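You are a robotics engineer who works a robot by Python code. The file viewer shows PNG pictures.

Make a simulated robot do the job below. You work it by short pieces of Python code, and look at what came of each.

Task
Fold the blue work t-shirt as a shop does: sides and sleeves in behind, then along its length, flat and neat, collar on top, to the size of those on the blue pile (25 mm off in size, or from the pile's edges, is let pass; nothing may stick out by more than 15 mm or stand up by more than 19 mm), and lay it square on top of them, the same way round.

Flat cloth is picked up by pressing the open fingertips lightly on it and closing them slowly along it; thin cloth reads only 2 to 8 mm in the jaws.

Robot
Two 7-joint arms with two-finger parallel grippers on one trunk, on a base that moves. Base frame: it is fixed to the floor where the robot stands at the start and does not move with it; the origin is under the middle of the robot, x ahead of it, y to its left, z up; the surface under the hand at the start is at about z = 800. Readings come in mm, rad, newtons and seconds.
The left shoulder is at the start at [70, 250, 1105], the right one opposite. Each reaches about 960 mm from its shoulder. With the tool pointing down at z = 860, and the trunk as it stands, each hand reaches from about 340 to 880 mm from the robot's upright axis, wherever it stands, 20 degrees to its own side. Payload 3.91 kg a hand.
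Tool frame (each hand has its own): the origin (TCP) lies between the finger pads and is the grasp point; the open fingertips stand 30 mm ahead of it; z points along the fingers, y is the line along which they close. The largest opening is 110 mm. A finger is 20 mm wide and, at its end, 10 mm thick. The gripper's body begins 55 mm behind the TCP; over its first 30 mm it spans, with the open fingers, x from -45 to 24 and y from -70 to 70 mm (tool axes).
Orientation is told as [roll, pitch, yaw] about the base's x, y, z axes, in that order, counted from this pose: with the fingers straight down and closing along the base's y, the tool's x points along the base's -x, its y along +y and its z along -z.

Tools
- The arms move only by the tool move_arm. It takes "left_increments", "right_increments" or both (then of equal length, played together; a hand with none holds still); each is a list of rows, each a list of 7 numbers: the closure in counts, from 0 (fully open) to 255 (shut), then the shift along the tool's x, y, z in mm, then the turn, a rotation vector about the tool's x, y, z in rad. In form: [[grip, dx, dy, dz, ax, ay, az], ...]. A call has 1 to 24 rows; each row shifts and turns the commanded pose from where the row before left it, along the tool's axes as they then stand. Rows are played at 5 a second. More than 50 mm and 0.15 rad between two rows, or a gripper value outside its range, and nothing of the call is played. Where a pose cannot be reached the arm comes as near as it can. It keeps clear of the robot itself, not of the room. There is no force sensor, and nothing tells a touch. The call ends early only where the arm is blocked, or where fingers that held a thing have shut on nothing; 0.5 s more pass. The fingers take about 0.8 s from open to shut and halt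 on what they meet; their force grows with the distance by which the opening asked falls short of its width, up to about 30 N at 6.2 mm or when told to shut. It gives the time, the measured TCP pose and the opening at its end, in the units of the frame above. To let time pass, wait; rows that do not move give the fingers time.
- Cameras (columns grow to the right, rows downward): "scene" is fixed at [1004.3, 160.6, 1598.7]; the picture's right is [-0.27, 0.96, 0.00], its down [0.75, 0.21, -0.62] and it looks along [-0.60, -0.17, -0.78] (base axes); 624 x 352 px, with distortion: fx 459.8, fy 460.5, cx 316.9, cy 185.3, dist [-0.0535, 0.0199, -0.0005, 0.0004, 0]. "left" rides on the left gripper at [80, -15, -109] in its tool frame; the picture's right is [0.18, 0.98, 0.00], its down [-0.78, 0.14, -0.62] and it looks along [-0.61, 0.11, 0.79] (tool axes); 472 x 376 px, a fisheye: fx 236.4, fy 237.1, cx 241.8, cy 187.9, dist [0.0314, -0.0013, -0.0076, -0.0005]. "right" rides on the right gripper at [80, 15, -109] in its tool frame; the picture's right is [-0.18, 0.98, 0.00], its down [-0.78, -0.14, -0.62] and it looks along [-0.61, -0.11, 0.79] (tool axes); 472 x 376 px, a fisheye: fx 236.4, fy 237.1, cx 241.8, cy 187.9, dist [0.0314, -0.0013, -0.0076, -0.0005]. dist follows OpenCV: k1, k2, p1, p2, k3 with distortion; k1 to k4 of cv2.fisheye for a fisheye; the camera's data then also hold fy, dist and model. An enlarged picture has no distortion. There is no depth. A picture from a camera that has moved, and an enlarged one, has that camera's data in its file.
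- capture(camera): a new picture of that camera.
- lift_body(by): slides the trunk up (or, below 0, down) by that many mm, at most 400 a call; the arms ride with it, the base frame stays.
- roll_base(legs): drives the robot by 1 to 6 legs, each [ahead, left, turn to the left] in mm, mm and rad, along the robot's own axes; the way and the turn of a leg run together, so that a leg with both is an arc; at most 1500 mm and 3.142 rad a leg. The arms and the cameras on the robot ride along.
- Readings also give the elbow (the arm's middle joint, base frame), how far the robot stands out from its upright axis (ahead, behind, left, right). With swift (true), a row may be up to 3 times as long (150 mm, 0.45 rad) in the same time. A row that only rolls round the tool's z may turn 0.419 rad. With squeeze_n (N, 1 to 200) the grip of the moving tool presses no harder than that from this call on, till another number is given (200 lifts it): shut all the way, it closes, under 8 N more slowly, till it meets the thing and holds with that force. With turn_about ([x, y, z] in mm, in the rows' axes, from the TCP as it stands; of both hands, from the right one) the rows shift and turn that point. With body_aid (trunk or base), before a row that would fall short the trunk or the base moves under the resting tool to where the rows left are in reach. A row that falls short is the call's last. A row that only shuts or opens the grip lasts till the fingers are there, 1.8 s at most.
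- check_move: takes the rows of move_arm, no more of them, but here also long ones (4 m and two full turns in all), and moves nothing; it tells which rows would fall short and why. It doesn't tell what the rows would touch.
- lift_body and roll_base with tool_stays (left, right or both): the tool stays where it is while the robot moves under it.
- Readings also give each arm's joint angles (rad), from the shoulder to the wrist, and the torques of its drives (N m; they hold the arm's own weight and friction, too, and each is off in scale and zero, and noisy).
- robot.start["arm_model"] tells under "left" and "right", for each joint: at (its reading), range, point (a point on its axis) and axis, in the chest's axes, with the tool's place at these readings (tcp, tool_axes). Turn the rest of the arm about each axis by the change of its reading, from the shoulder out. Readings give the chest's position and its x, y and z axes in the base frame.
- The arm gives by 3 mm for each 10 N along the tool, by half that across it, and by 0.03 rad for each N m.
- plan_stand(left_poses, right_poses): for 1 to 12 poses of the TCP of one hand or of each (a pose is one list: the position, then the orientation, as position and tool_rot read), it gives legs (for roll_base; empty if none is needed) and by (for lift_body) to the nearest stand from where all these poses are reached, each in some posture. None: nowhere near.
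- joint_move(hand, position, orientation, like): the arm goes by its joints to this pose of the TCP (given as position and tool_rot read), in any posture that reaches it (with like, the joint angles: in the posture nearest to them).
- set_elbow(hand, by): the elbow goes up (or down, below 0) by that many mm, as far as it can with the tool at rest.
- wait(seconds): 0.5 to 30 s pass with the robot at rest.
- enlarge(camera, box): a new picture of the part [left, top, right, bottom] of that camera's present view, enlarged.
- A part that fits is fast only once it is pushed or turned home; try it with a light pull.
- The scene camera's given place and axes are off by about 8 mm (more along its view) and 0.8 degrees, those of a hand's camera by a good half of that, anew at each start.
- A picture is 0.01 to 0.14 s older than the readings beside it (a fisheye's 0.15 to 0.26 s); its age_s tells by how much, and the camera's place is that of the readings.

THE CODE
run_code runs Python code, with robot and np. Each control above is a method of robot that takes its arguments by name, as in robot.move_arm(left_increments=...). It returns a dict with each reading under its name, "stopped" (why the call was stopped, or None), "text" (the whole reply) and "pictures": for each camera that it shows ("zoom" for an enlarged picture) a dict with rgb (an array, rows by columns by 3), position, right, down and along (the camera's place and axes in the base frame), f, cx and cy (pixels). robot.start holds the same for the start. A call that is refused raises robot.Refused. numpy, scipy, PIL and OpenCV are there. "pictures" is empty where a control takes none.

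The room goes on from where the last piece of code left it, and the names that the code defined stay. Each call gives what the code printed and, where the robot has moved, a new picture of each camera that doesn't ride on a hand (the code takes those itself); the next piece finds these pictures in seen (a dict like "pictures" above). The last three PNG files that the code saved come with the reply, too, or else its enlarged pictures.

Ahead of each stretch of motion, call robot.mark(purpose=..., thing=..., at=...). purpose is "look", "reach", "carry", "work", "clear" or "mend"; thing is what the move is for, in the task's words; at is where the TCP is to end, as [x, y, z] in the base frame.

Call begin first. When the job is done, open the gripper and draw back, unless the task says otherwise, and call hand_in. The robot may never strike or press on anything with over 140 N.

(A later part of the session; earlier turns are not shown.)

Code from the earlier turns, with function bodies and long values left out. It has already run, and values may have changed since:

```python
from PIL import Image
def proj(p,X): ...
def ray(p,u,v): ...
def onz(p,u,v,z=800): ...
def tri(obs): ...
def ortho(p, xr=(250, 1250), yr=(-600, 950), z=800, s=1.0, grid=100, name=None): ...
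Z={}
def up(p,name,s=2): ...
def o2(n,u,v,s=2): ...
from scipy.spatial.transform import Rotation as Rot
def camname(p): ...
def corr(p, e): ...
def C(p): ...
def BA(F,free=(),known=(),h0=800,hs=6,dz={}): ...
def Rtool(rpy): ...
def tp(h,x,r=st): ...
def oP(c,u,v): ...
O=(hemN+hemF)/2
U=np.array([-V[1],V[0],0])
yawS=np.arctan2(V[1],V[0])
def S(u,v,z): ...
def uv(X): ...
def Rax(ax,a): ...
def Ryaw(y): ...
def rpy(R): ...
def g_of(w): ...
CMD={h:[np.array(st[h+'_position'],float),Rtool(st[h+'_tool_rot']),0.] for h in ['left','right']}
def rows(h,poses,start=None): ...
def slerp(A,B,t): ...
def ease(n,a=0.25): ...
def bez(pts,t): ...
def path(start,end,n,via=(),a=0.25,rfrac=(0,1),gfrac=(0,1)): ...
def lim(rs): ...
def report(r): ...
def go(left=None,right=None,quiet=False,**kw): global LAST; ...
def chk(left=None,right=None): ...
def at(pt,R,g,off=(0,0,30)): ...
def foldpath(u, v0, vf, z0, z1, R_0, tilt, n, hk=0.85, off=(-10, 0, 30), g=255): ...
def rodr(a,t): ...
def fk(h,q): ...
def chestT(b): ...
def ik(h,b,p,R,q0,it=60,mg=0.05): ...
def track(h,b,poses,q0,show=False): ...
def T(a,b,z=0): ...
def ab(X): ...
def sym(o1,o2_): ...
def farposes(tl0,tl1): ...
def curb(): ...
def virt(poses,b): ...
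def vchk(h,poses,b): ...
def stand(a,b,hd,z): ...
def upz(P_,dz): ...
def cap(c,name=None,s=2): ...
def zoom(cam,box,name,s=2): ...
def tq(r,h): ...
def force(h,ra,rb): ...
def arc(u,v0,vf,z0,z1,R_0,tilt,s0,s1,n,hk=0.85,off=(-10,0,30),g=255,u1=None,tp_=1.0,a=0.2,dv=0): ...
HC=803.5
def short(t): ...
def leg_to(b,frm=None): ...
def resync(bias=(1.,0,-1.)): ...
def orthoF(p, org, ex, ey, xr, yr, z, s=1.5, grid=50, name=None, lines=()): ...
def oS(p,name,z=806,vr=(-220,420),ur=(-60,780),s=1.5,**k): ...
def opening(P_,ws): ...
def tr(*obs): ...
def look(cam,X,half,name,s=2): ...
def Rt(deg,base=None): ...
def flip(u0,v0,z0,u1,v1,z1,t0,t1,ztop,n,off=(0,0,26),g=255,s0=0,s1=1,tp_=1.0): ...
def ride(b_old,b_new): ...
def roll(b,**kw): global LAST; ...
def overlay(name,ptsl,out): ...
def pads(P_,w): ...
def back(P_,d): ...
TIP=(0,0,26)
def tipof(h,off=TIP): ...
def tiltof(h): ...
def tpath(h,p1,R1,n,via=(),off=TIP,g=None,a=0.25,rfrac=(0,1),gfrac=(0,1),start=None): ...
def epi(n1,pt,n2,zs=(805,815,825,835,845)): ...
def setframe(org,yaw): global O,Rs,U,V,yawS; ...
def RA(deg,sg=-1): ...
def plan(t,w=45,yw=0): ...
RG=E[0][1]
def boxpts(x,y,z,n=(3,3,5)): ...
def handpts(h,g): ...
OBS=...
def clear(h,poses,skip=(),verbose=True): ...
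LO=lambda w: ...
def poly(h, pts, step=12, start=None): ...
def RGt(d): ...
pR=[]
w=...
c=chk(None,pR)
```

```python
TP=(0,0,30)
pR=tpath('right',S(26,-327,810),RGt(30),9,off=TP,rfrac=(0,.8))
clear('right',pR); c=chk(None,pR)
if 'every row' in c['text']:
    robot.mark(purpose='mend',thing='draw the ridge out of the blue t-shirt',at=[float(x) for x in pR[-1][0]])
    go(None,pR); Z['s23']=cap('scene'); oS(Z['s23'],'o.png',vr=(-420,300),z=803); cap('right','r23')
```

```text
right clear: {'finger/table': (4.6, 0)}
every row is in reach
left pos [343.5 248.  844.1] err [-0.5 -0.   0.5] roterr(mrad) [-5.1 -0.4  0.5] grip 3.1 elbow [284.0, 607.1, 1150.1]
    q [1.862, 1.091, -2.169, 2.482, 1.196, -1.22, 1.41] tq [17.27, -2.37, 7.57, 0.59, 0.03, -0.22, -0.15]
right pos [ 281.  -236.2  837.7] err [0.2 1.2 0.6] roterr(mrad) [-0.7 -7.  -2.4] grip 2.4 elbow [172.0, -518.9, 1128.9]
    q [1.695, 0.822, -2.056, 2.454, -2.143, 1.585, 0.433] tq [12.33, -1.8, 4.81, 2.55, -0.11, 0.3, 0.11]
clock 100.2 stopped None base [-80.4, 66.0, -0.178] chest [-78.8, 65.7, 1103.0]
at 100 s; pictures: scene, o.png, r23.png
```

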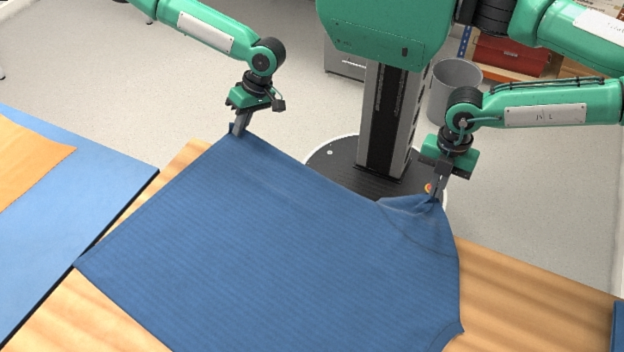

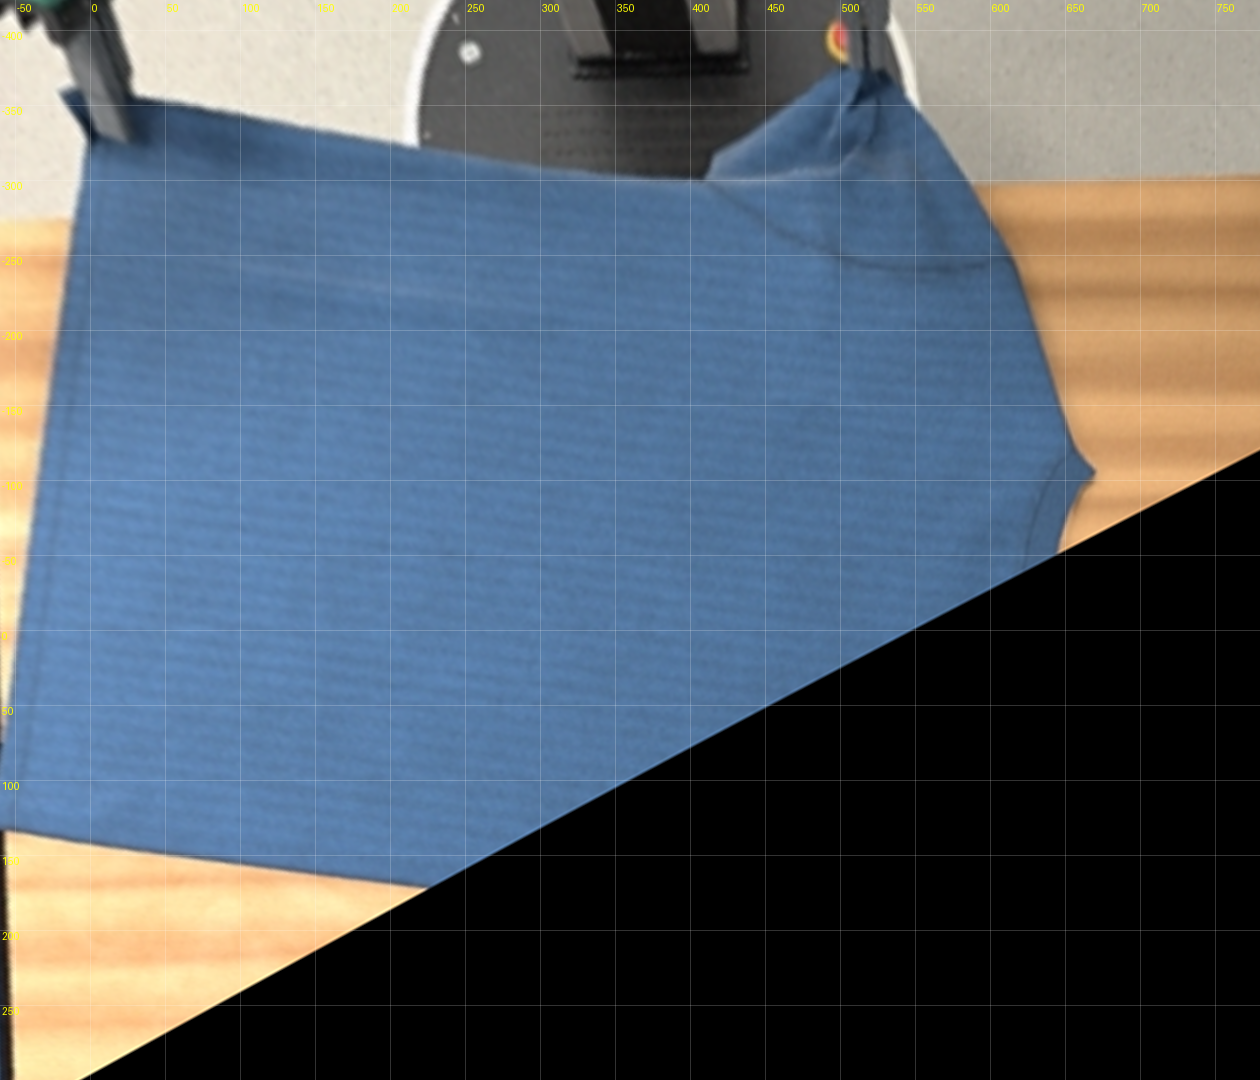

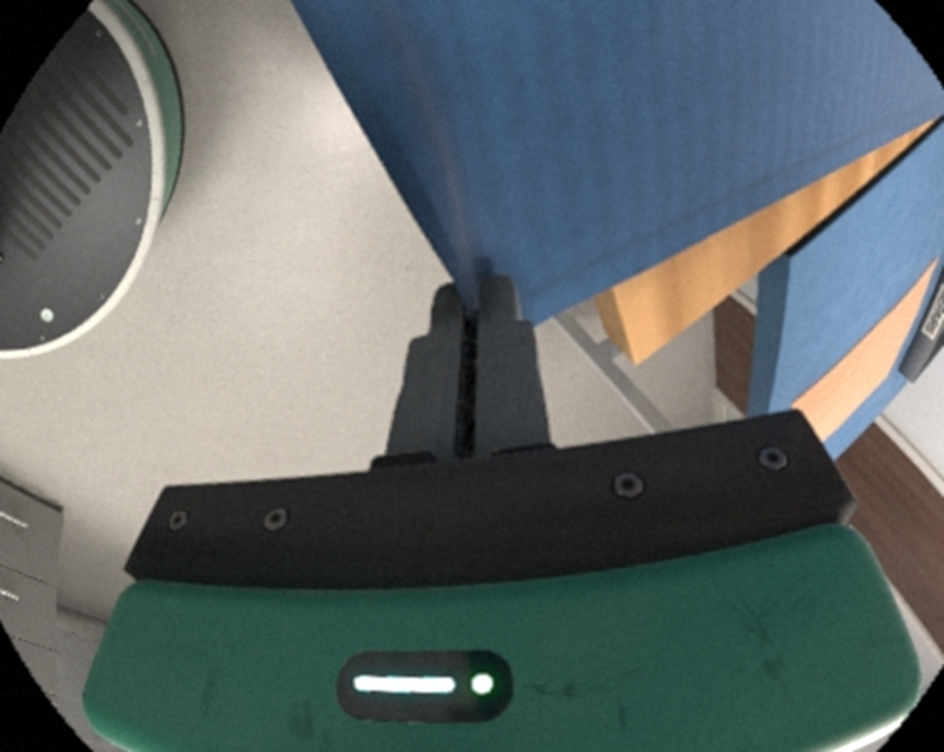

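```python
setframe(S(-28.8,-115,0),yawS-np.radians(7.9)); print(O,np.degrees(yawS),uv(tipof('left')),uv(tipof('right',TP)),tiltof('left'),tiltof('right'))
for nm,X in [('hemF',S(0,249,0)),('slvF',S(530,382,0)),('foldhemN',S(0,-142,0)),('foldhemF',S(0,142,0)),('collar',S(705,0,0))]: print(nm,ab(X))
def Ru(d,R): return Rax(U,np.radians(d))@R
def arc2(u,v0,vf,v1,z0,z1,ztop,R_0,R_m,R_1,s0,s1,n,off,g=255,a=0.2):
    out=[]
    for e in ease(n,a):
        s=s0+(s1-s0)*e; th=np.pi*s
        v=vf+(v0-vf)*np.cos(th) if s<=.5 else vf-(v1-vf)*np.cos(th)
        zb=z0 if s<=.5 else z1
        R=slerp(R_0,R_m,2*s) if s<=.5 else slerp(R_m,R_1,2*s-1)
        out.append(at(S(u,v,zb+(ztop-zb)*np.sin(th)),R,g,off))
    return out
RR0=CMD['right'][1]; RRm=Ru(25,RR0); RR1=Ru(66,RR0)
RL0=Rt(-5); RLm=Rt(22); RL1=Rt(60)
pre=tpath('left',S(540,-340,822),RL0,4)
h1R=[tuple(CMD['right'])]*4+arc2(25,-217,-142,-78,810,824,868,RR0,RRm,RR1,0,.5,10,TP); h1L=pre+arc2(540,-340,-142,25,822,840,968,RL0,RLm,RL1,0,.5,10,TIP)
h2R=arc2(25,-217,-142,-78,810,824,868,RR0,RRm,RR1,.5,1,10,TP); h2L=arc2(540,-340,-142,25,822,840,968,RL0,RLm,RL1,.5,1,10,TIP)
chk(h1L,h1R); clear('right',h1R+h2R); clear('left',h1L+h2L)
fL=[at(S(515,350,HC),RA(0),0),at(S(515,250,950),RA(-5),0),at(S(515,142,980),RA(-10),0)]; fR=[at(S(22,225,HC),RA(0),0),at(S(22,142,870),RA(-10),0)]
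for aa,bb,hd in [(-260,365,-20),(-230,365,-22),(-200,375,-22)]:
    b=stand(aa,bb,hd,1105)
    print(aa,bb,hd,'L',short(vchk('left',[h1L[-1]]+h2L+[at(S(540,55,825),RL1,255,TIP)],b)),'| R',short(vchk('right',[h1R[-1]]+h2R,b)),'| far',short(vchk('left',fL,b)),short(vchk('right',fR,b)))
```

```text
[ 484.8 -345.2    0. ] -19.9542288594972 [ 510.2 -330.3  818. ] [  25.1 -217.5  810. ] -9.90698370913856 -22.126541807883747
hemF [405.9  -6.2   0. ]
slvF [629.  492.7   0. ]
foldhemN [20.8 61.8  0. ]
foldhemF [300.5  12.4   0. ]
collar [283.2 731.4   0. ]
every row is in reach
right clear: {'finger/table': (13.0, 23), 'body/table': (28.3, 23)}
left clear: {'finger/table': (28.3, 23)}
-260 365 -20 L ok | R ok | far ok ok
-230 365 -22 L ok | R  row 1, 2 (row 1: joint 4 at its end (1 is at the shoulder); short by 59.0  | far ok ok
-200 375 -22 L ok | R  row 1, 2, 3 (row 1: joint 4 at its end (1 is at the shoulder); short by 99 | far ok ok
at 100 s; pictures: scene
```

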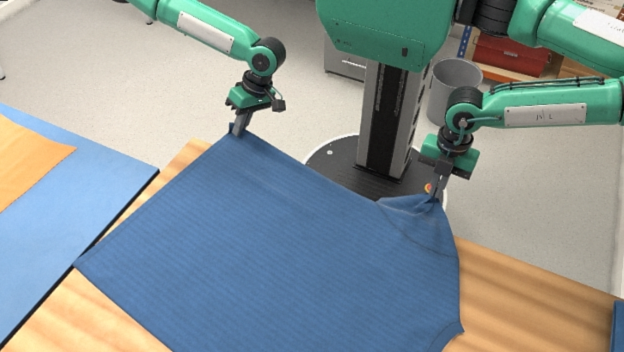

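```python
robot.mark(purpose='work',thing='fold the near side and sleeve of the blue t-shirt in',at=[float(x) for x in h2L[-1][0]])
go(h1L,h1R)
Z['s24']=cap('scene'); oS(Z['s24'],'o.png',vr=(-320,300),z=803); cap('left','l24'); zoom('scene',[170,90,480,300],'s24a');
b=stand(-275,370,-21,1105)
print('L',short(vchk('left',[h1L[-1]]+h2L+[at(S(540,55,825),RL1,255,TIP)],b)),'| R',short(vchk('right',[h1R[-1]]+h2R,b)),'| far',short(vchk('left',fL,b)),short(vchk('right',fR,b)))
```

```text
left pos [543.9 208.8 993.2] err [-0.8  1.3  1.1] roterr(mrad) [-2.4 -1.2 -2. ] grip 3.1 elbow [374.1, 471.0, 1217.9]
    q [1.953, 0.658, -1.977, 1.503, 2.096, -1.745, 0.595] tq [31.52, -1.91, 10.93, -2.42, 0.26, -0.47, -0.16]
right pos [ 363.4 -267.2  898.7] err [-0.1  0.3  1.5] roterr(mrad) [1.9 0.9 1.4] grip 2.4 elbow [163.9, -520.1, 1163.9]
    q [1.812, 0.831, -1.913, 2.026, -1.503, 1.581, -0.159] tq [15.61, -2.4, 6.69, -0.83, 0.04, 0.27, 0.13]
clock 104.3 stopped None base [-80.4, 66.0, -0.18] chest [-77.7, 65.5, 1102.6]
L ok | R ok | far ok ok
at 105 s; pictures: scene, o.png, l24.png, s24a.png
```

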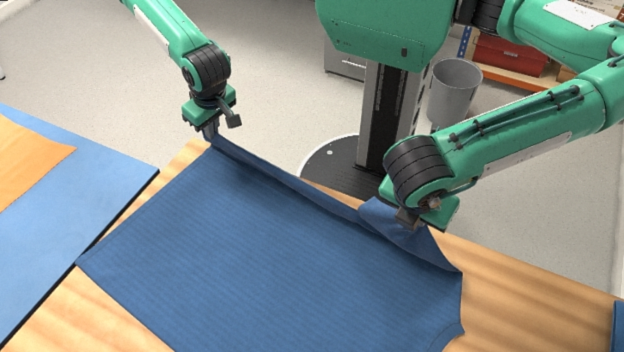

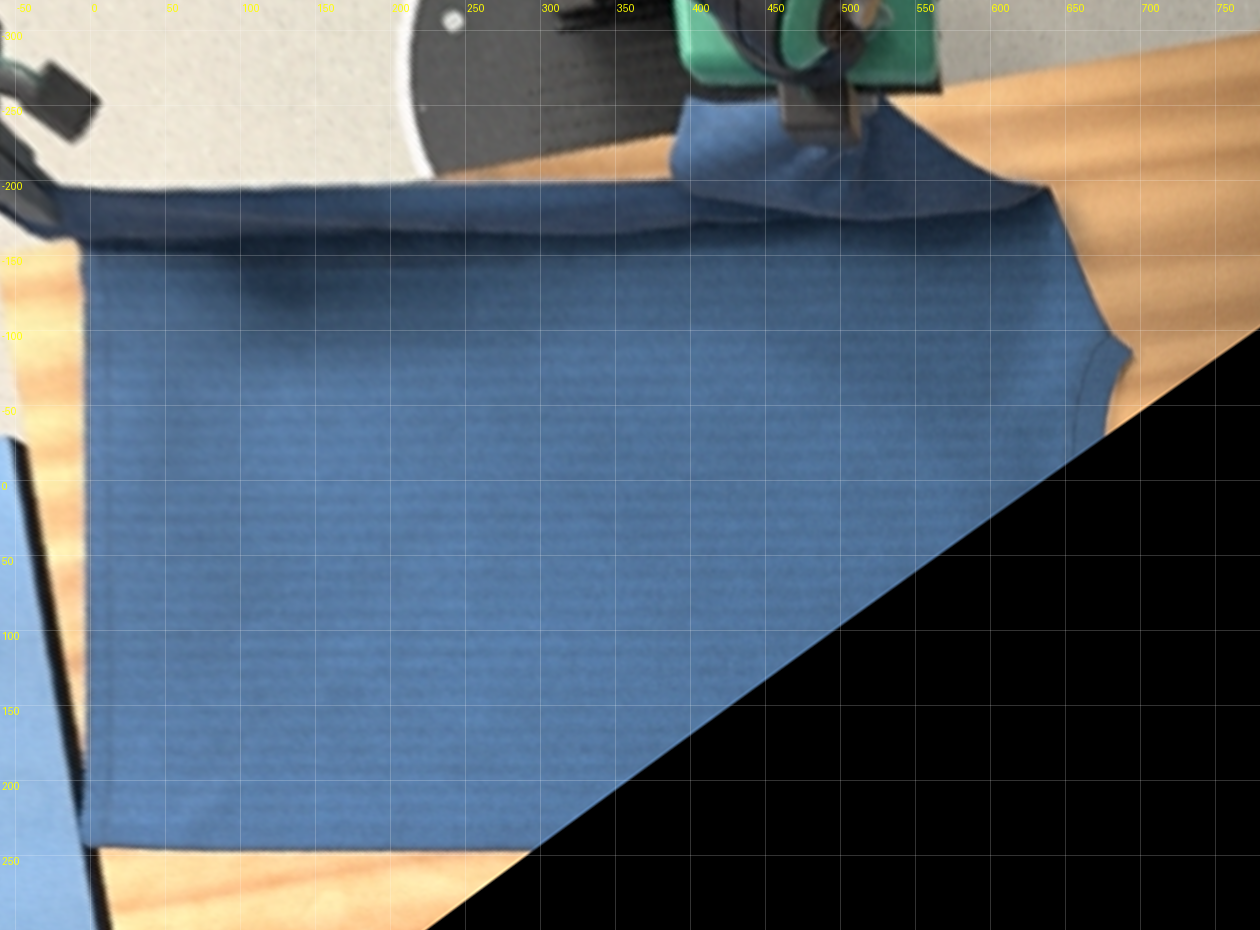

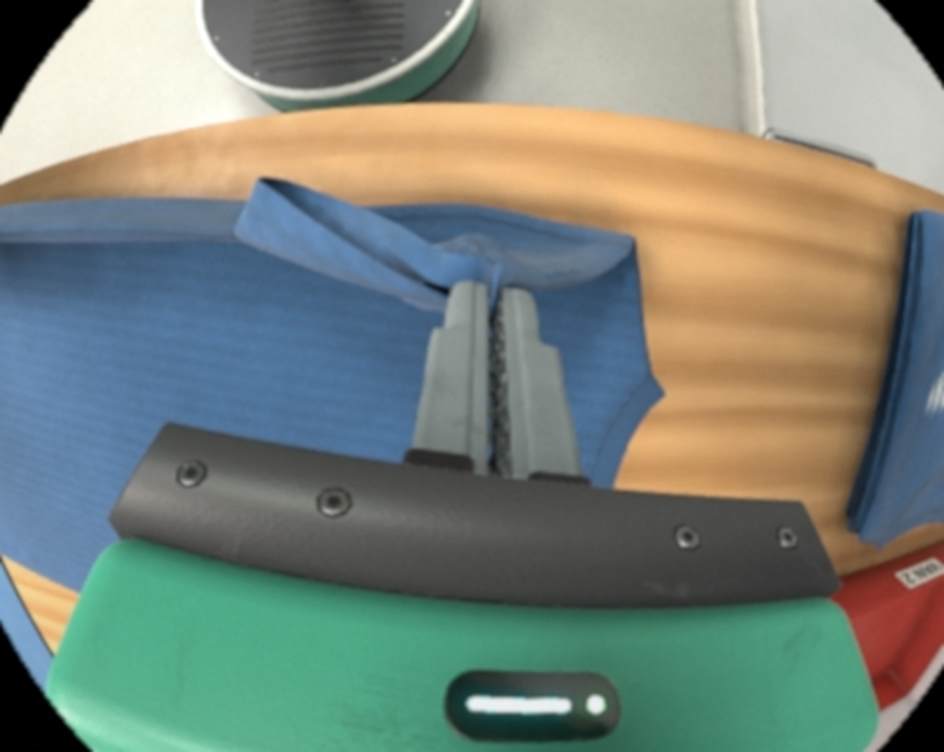

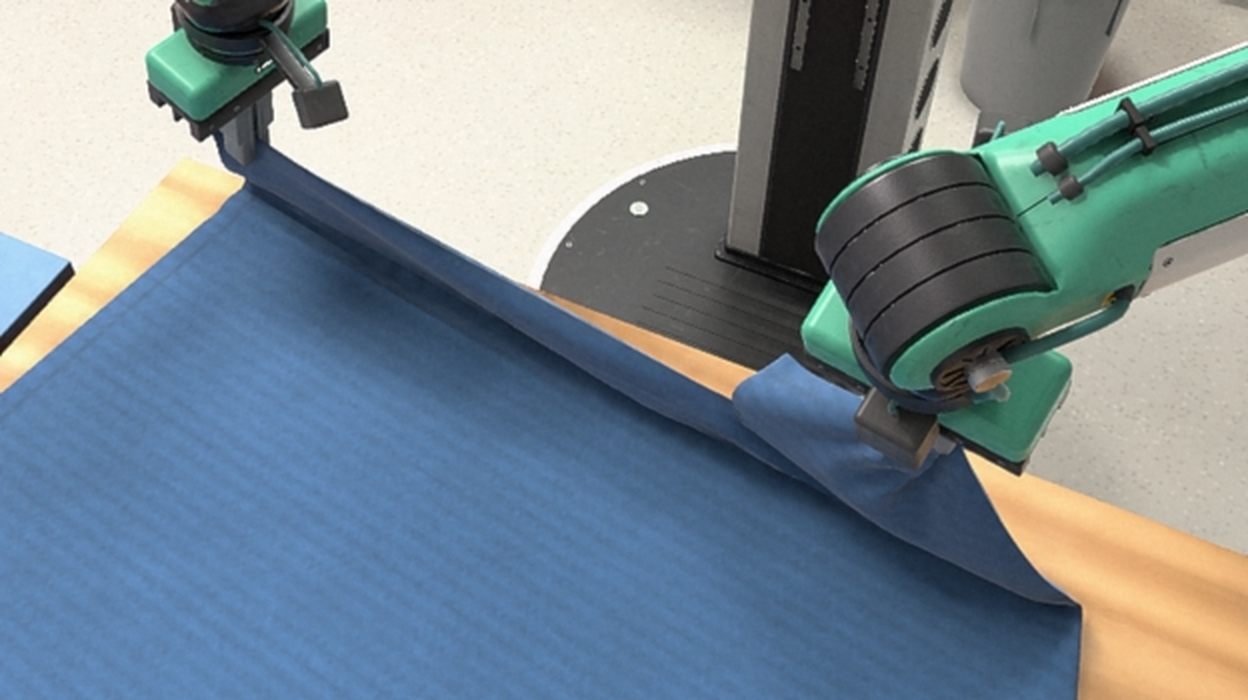

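```python
roll(b,tool_stays='both'); resync((0,0,-0.8))
print(lim(rows('left',h2L)),lim(rows('right',h2R)))
c=chk(h2L,h2R)
if 'every row' in c['text']:
    go(h2L,h2R)
    cap('left','l25'); cap('right','r25'); zoom('scene',[140,110,480,352],'s25');
    ims=[oS(Z[n],None,vr=(-220,100),z=807) for n in ['s25','l25']]
    Image.fromarray(np.vstack(ims)).save('o.png')
```

```text
left pos [543.6 208.3 993.6] err [-1.1  0.8  1.5] roterr(mrad) [ 1.1 -2.5 -1.5] grip 3.1 elbow [537.1, 548.0, 1191.8]
    q [2.143, 1.162, -2.005, 2.286, 2.135, -1.682, 1.093] tq [16.41, -5.41, 8.96, -2.55, 0.37, -0.36, -0.19]
right pos [ 362.4 -267.4  899.1] err [-1.1  0.1  1.9] roterr(mrad) [-3.8 -1.9  1.5] grip 2.4 elbow [244.0, -562.7, 1170.0]
    q [1.831, 0.829, -1.916, 2.459, -1.532, 1.564, 0.087] tq [13.14, -1.74, 4.86, -0.55, 0.03, 0.22, 0.06]
clock 109.3 stopped None base [111.6, 54.3, -0.368] chest [114.1, 57.5, 1103.4]
stand [-275.9  366.2] -21.084846860814295
(np.float64(31.7), np.float64(0.077)) (np.float64(13.8), np.float64(0.083))
every row is in reach
left pos [713.4 146.5 853.8] err [-0.3  0.4  0.8] roterr(mrad) [ 0.8 -3.7  0.8] grip 3.1 elbow [656.8, 353.2, 1115.2]
    q [1.634, 0.627, -2.11, 1.283, 2.351, -1.988, 0.599] tq [32.18, -0.92, 9.18, -1.98, 0.41, -0.69, -0.16]
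right pos [ 441.2 -296.2  845.5] err [-0.1 -0.4  0.4] roterr(mrad) [1.6 0.5 0.1] grip 2.4 elbow [312.2, -531.1, 1107.8]
    q [1.606, 0.653, -1.939, 1.801, -1.068, 1.789, -0.475] tq [17.68, -0.28, 6.58, 0.77, 0.31, 0.37, 0.06]
clock 111.8 stopped None base [111.5, 54.3, -0.368] chest [115.8, 56.6, 1103.7]
at 112 s; pictures: scene, r25.png, s25.png, o.png
```

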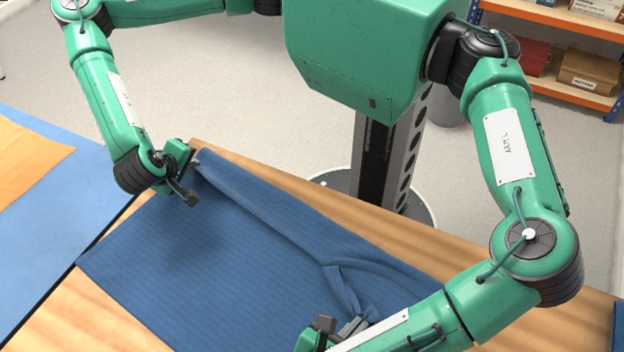

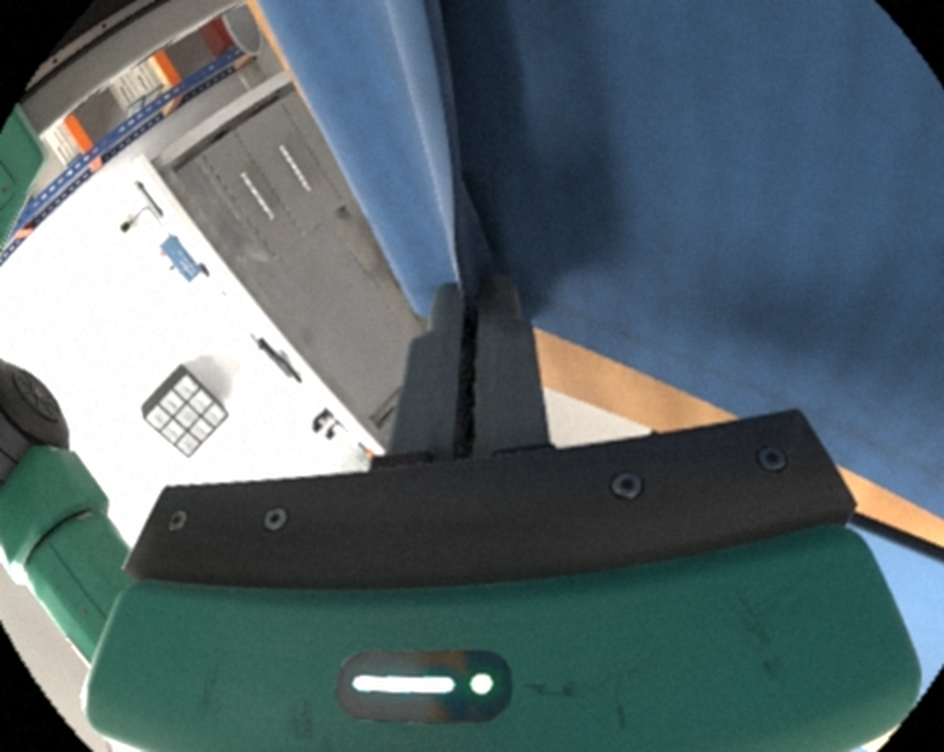

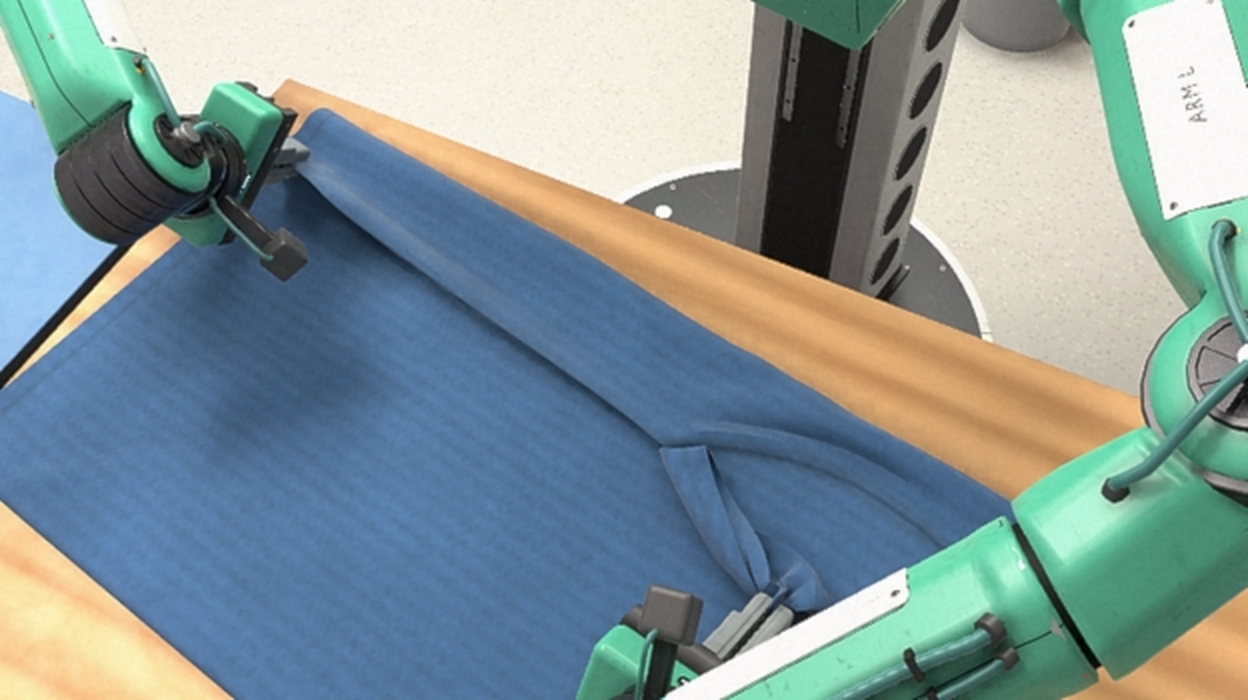

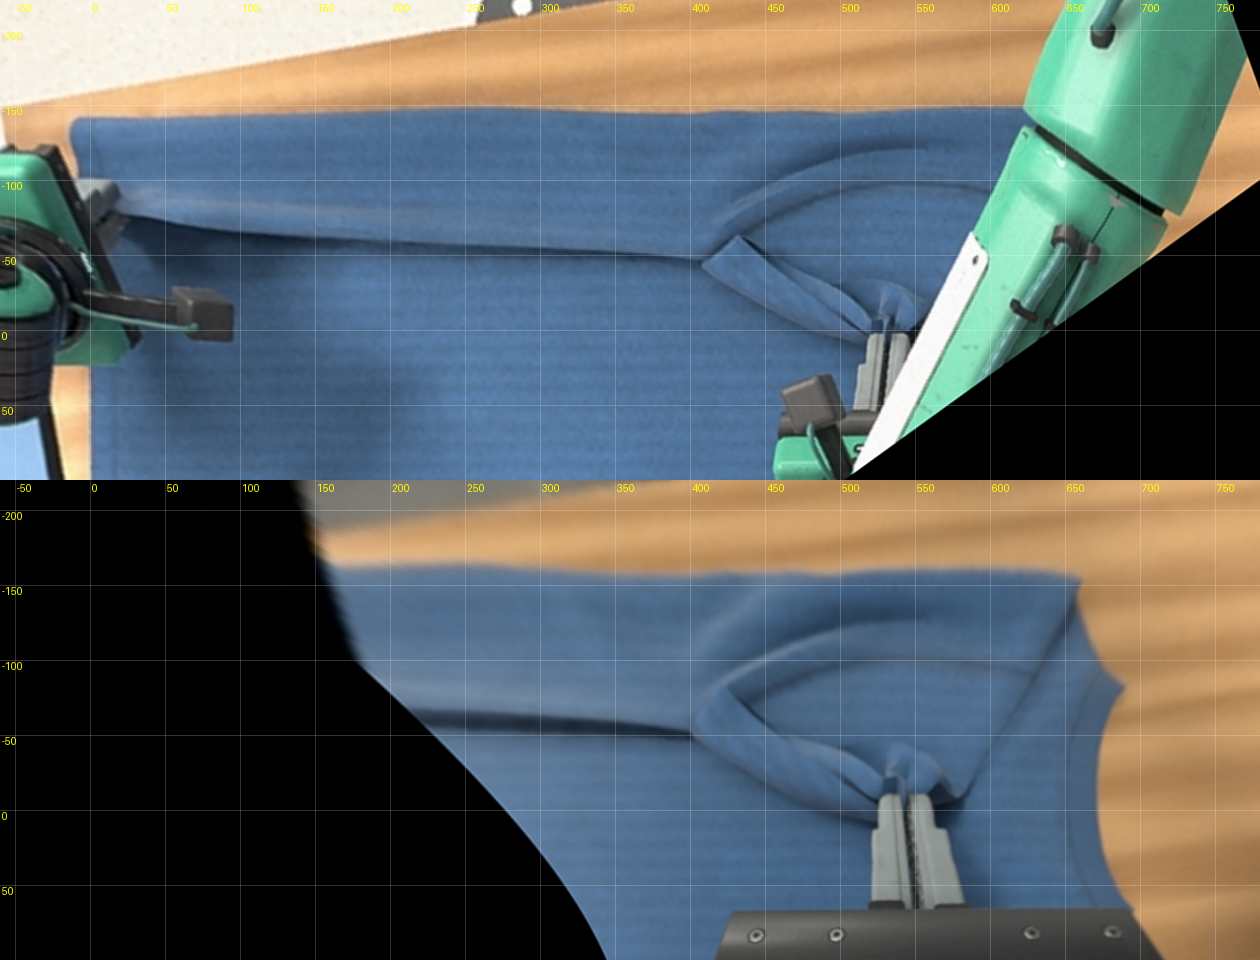

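```python
pL=tpath('left',S(540,53,828),Rt(62),5); pR=tpath('right',S(25,-75,820),CMD['right'][1],5,off=TP)
clear('left',pL); clear('right',pR); c=chk(pL,pR)
if 'every row' in c['text']:
    go(pL,pR); zoom('left',[100,20,400,230],'l26'); zoom('scene',[290,230,420,352],'s26'); Z['s26f']=cap('scene'); oS(Z['s26f'],'o.png',vr=(-220,270),z=807);
```

```text
left clear: {'finger/table': (16.3, 4), 'body/table': (25.3, 4)}
right clear: {'finger/table': (9.0, 4), 'body/table': (24.3, 4)}
every row is in reach
left pos [740.7 135.4 841.2] err [ 0.3 -1.   1. ] roterr(mrad) [2.  1.3 1.6] grip 3.1 elbow [664.9, 303.1, 1119.9]
    q [1.649, 0.494, -2.281, 1.1, 2.45, -2.005, 0.45] tq [35.28, -0.04, 7.58, -2.95, 0.33, -0.78, -0.12]
right pos [ 444.3 -297.1  842.2] err [ 0.2 -0.3  1.1] roterr(mrad) [ 0.8 -2.3  0.7] grip 2.4 elbow [315.0, -530.0, 1109.0]
    q [1.607, 0.644, -1.953, 1.789, -1.07, 1.78, -0.487] tq [17.06, -0.05, 6.08, 0.14, 0.25, 0.39, 0.08]
clock 113.4 stopped None base [111.5, 54.3, -0.368] chest [115.5, 56.5, 1104.5]
at 114 s; pictures: scene, l26.png, s26.png, o.png
```

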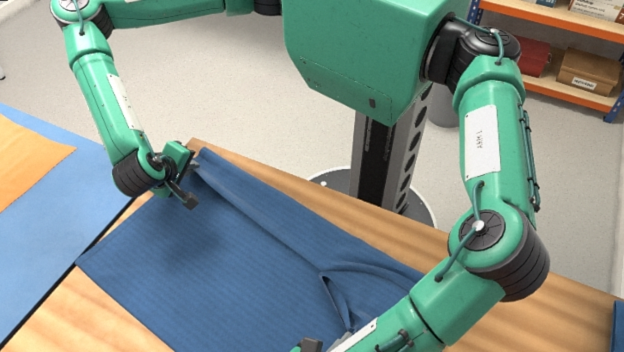

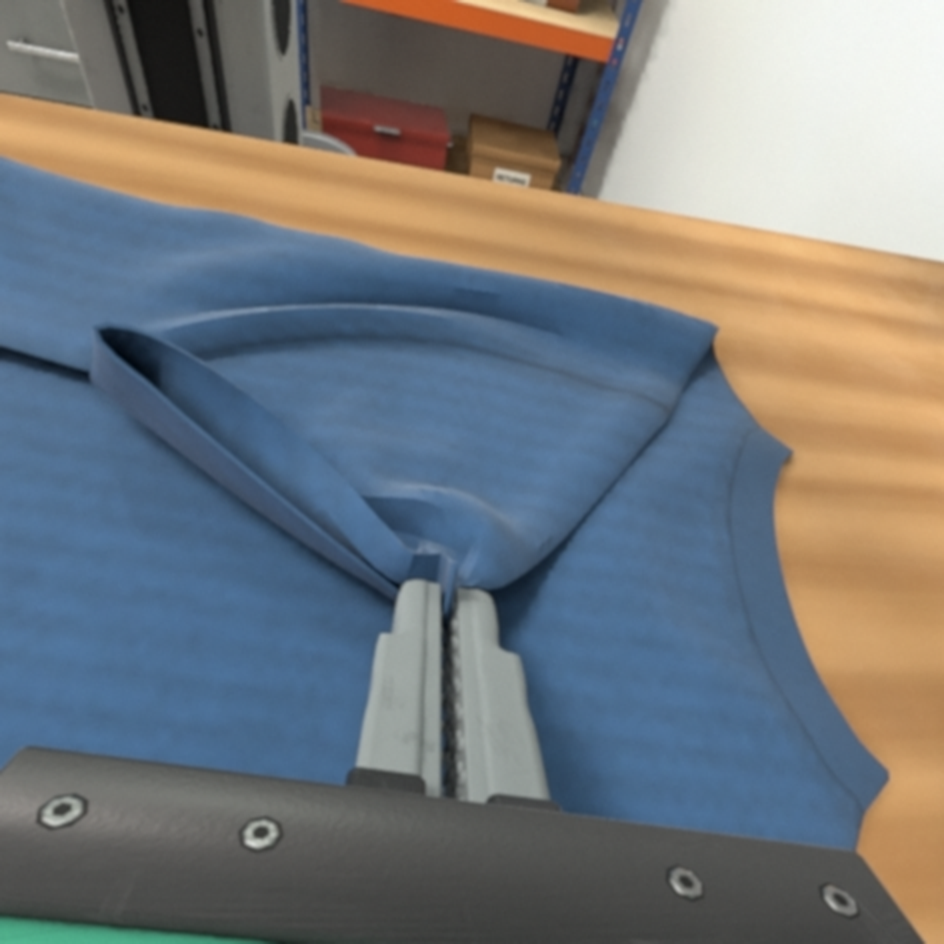

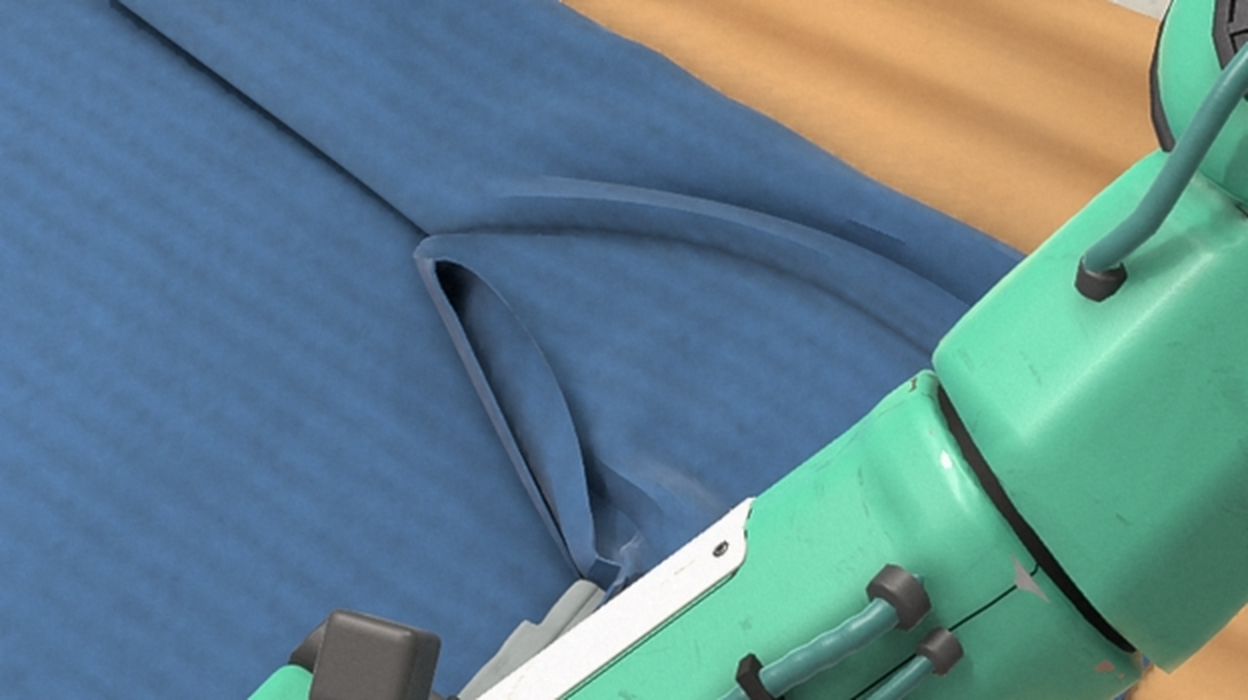

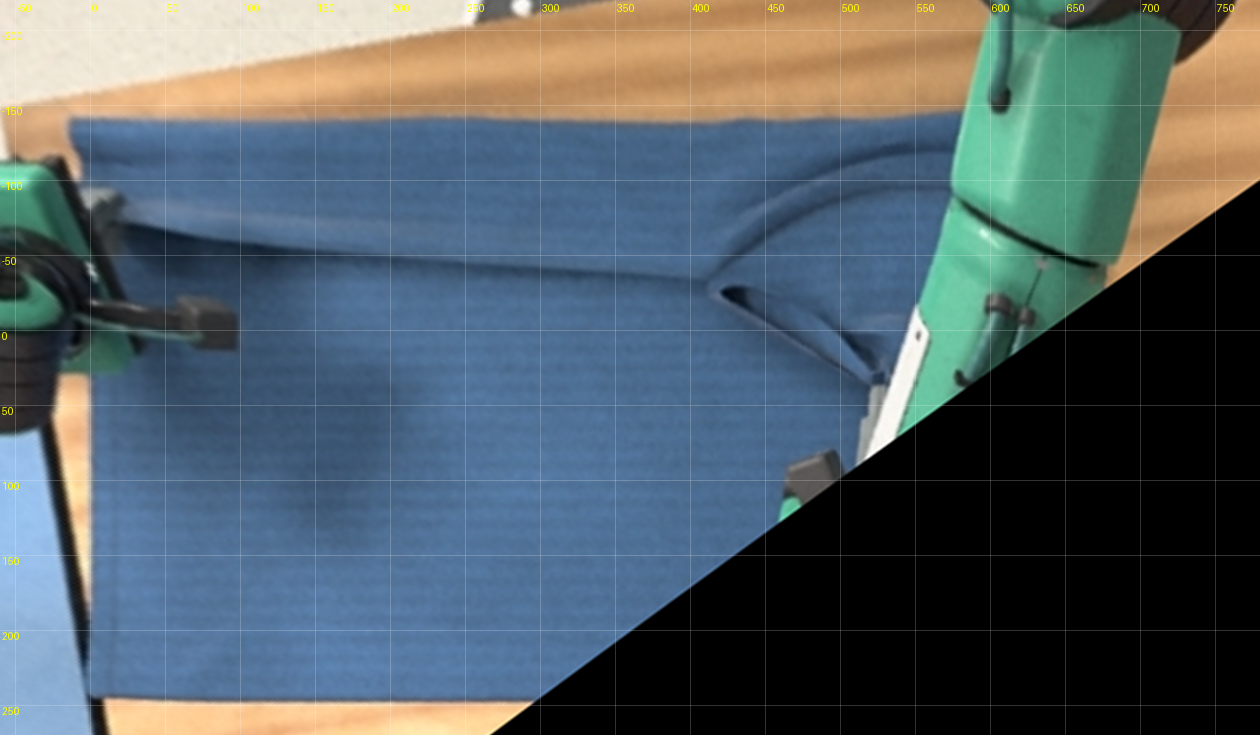

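```python
eR=CMD['right']; low=tipof('right',(0,1.2,30))
oR=[at(low,eR[1],g_of(w),(0,w/2,30)) for w in (14,24,30)]
oR+=tpath('right',S(25,10,870),Ru(-14,eR[1]),7,start=oR[-1],off=TP,via=[S(25,-25,826)],g=g_of(34),rfrac=(.3,1))
oL=opening(CMD['left'],[16,34,50]); oL+=tpath('left',S(535,125,868),Rt(48),7,start=oL[-1],via=[S(540,105,828)],rfrac=(.3,1))
clear('left',oL); clear('right',oR); c=chk(oL,oR)
if 'every row' in c['text']:
    robot.mark(purpose='clear',thing='near side and sleeve of the blue t-shirt',at=[float(x) for x in oL[-1][0]])
    go(oL,oR); zoom('left',[100,0,400,200],'l27'); zoom('scene',[290,230,420,352],'s27'); cap('right','r27')
```

```text
left clear: {'finger/table': (16.3, 2), 'body/table': (25.3, 2)}
right clear: {'finger/table': (8.8, 3), 'body/table': (28.3, 0)}
every row is in reach
left pos [803.6 107.8 886. ] err [ 0.6 -0.6  0.6] roterr(mrad) [-1.8  0.9 -0.5] grip 50.4 elbow [664.1, 283.1, 1146.1]
    q [1.721, 0.445, -2.224, 0.958, 2.361, -1.963, 0.394] tq [35.86, -1.14, 6.8, -3.77, 0.43, -0.76, -0.17]
right pos [ 519.4 -325.1  896.4] err [ 0.7 -1.2  1. ] roterr(mrad) [ 1.  -3.1 -2.9] grip 33.0 elbow [320.9, -521.9, 1148.2]
    q [1.723, 0.62, -1.894, 1.686, -1.166, 1.792, -0.525] tq [18.56, -0.91, 6.54, -0.86, 0.2, 0.27, 0.04]
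clock 116.1 stopped None base [111.5, 54.3, -0.368] chest [115.7, 56.1, 1103.0]
at 116 s; pictures: scene, l27.png, s27.png, r27.png
```

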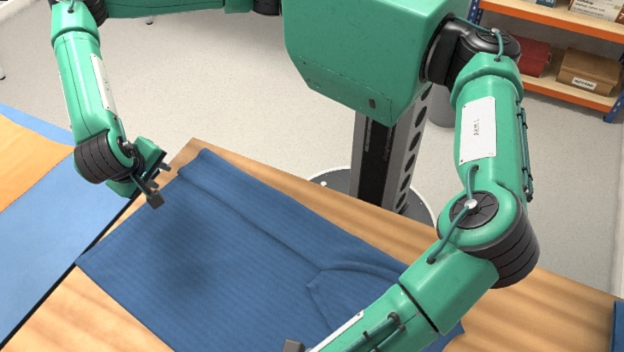

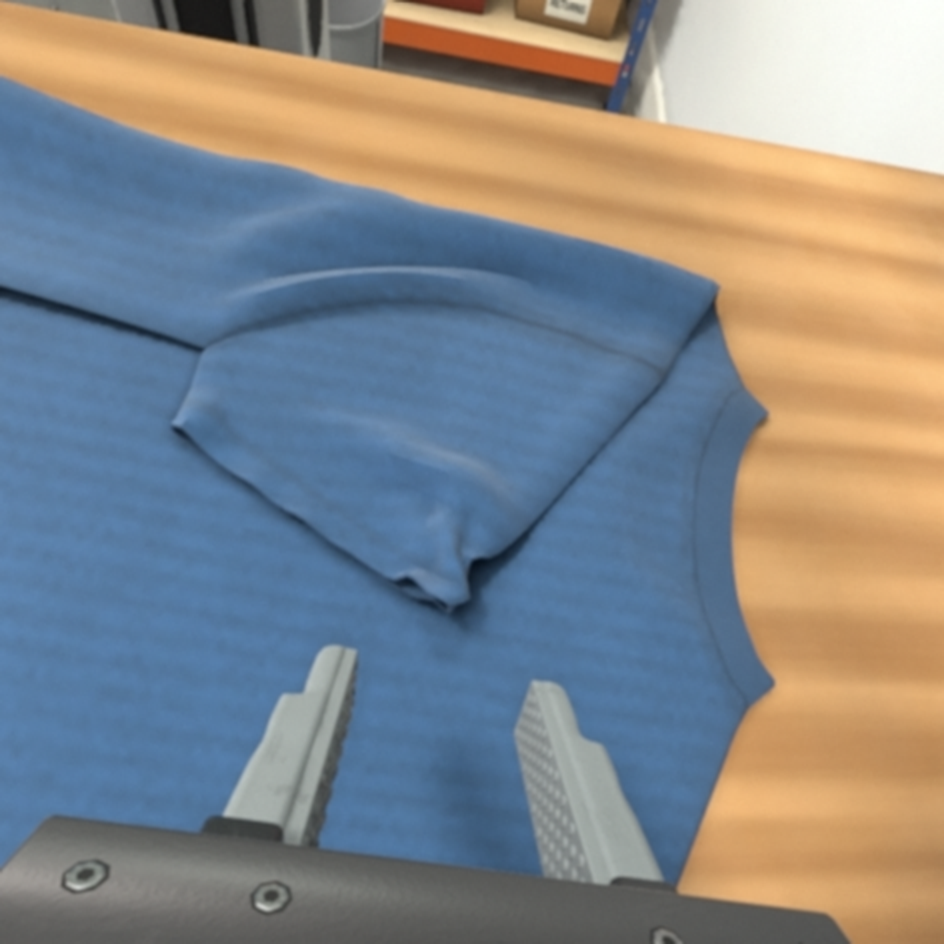

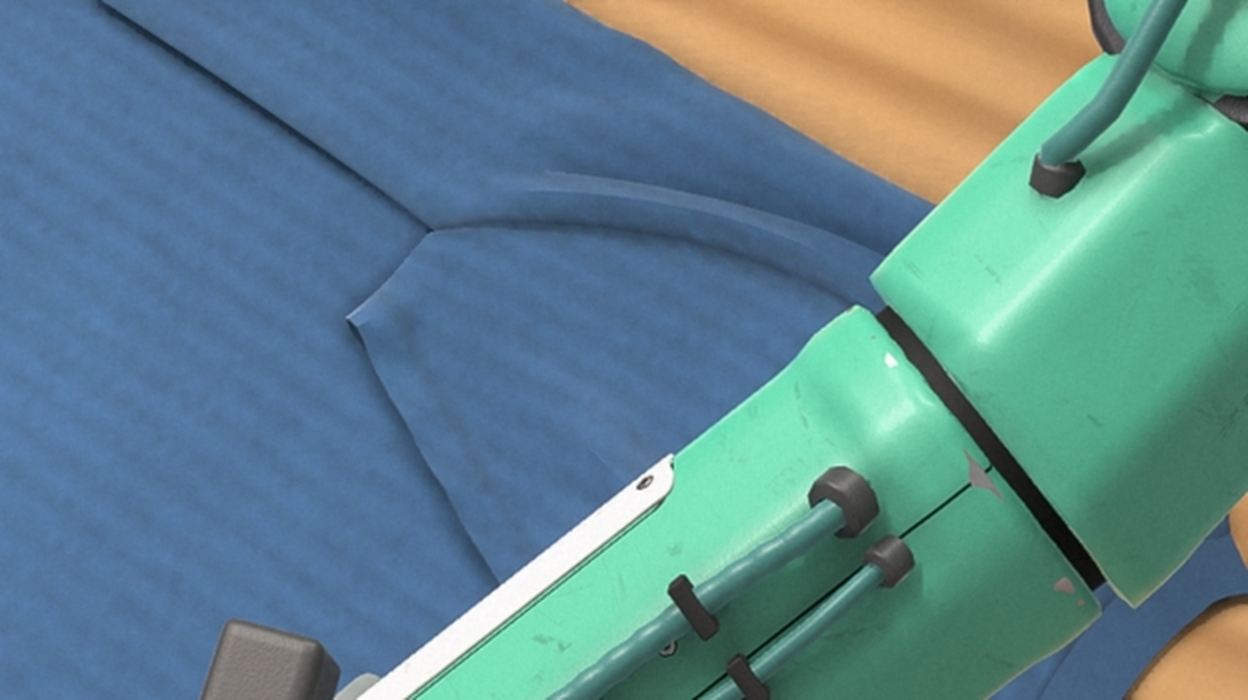

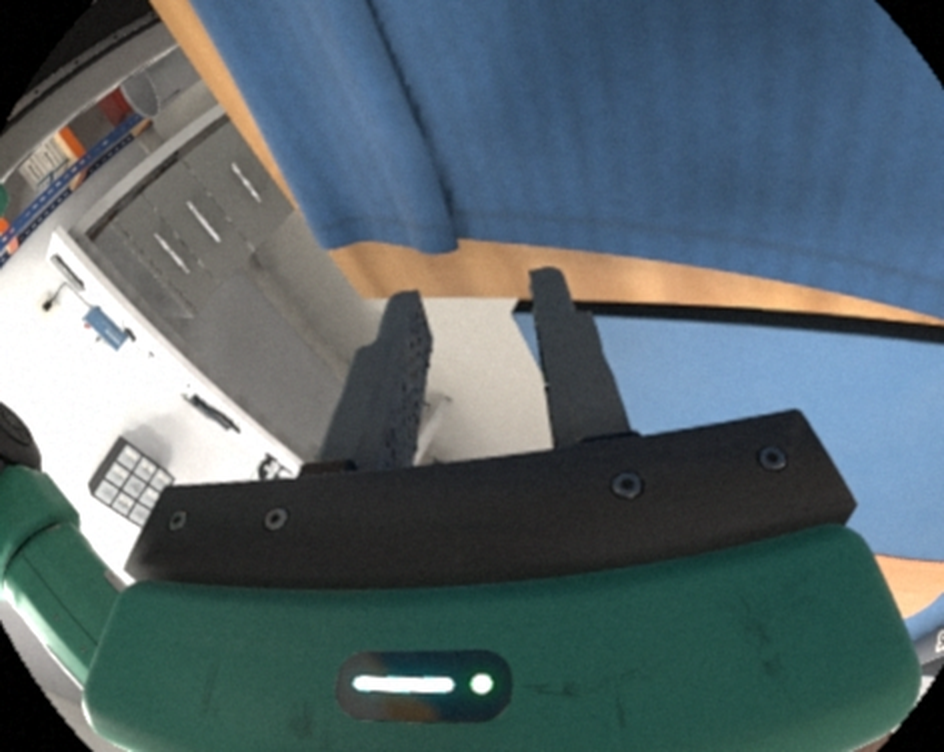

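```python
gR=at(S(20,227,HC),RA(0),g_of(32)); gL=at(S(523,350,HC),RA(0),g_of(36))
pL=tpath('left',S(523,350,HC+30),RA(0),16,off=TP,via=[S(528,300,900)],g=g_of(36)); pR=tpath('right',S(20,227,HC+30),RA(0),16,off=TP,via=[S(22,200,885)],g=g_of(32))
print(lim(rows('left',pL)),lim(rows('right',pR)))
clear('left',pL); clear('right',pR); c=chk(pL+[gL],pR+[gR])
if 'every row' in c['text']:
    robot.mark(purpose='reach',thing='far side and sleeve of the blue t-shirt',at=[float(x) for x in gL[0]])
    go(pL,pR); zoom('left',[120,20,360,240],'l28'); zoom('right',[130,40,350,240],'r28'); Z['s28']=cap('scene'); oS(Z['s28'],'o.png',vr=(-220,270),z=805);
```

```text
(np.float64(17.3), np.float64(0.132)) (np.float64(16.4), np.float64(0.043))
left clear: {'finger/table': (32.5, 15)}
right clear: {'finger/table': (32.5, 15), 'finger/side': (31.8, 15)}
every row is in reach
left pos [992.   26.5 864.5] err [-0.2 -0.4  1. ] roterr(mrad) [2.6 1.2 1.1] grip 37.4 elbow [659.9, 197.0, 1105.9]
    q [1.599, 0.236, -2.004, 0.433, 1.97, -1.419, -1.391] tq [40.36, 0.03, 3.9, -3.43, 0.14, -0.29, -0.13]
right pos [ 705.2 -405.   864. ] err [ 0.2 -1.1  0.5] roterr(mrad) [ 0.7  1.9 -1.9] grip 33.0 elbow [349.0, -501.9, 1124.1]
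    q [1.642, 0.536, -1.822, 1.251, -1.445, 1.384, -0.89] tq [21.93, -1.18, 6.82, -1.54, -0.03, 0.0, 0.12]
clock 120.4 stopped None base [111.5, 54.3, -0.368] chest [116.2, 55.9, 1103.1]
at 120 s; pictures: scene, l28.png, r28.png, o.png
```

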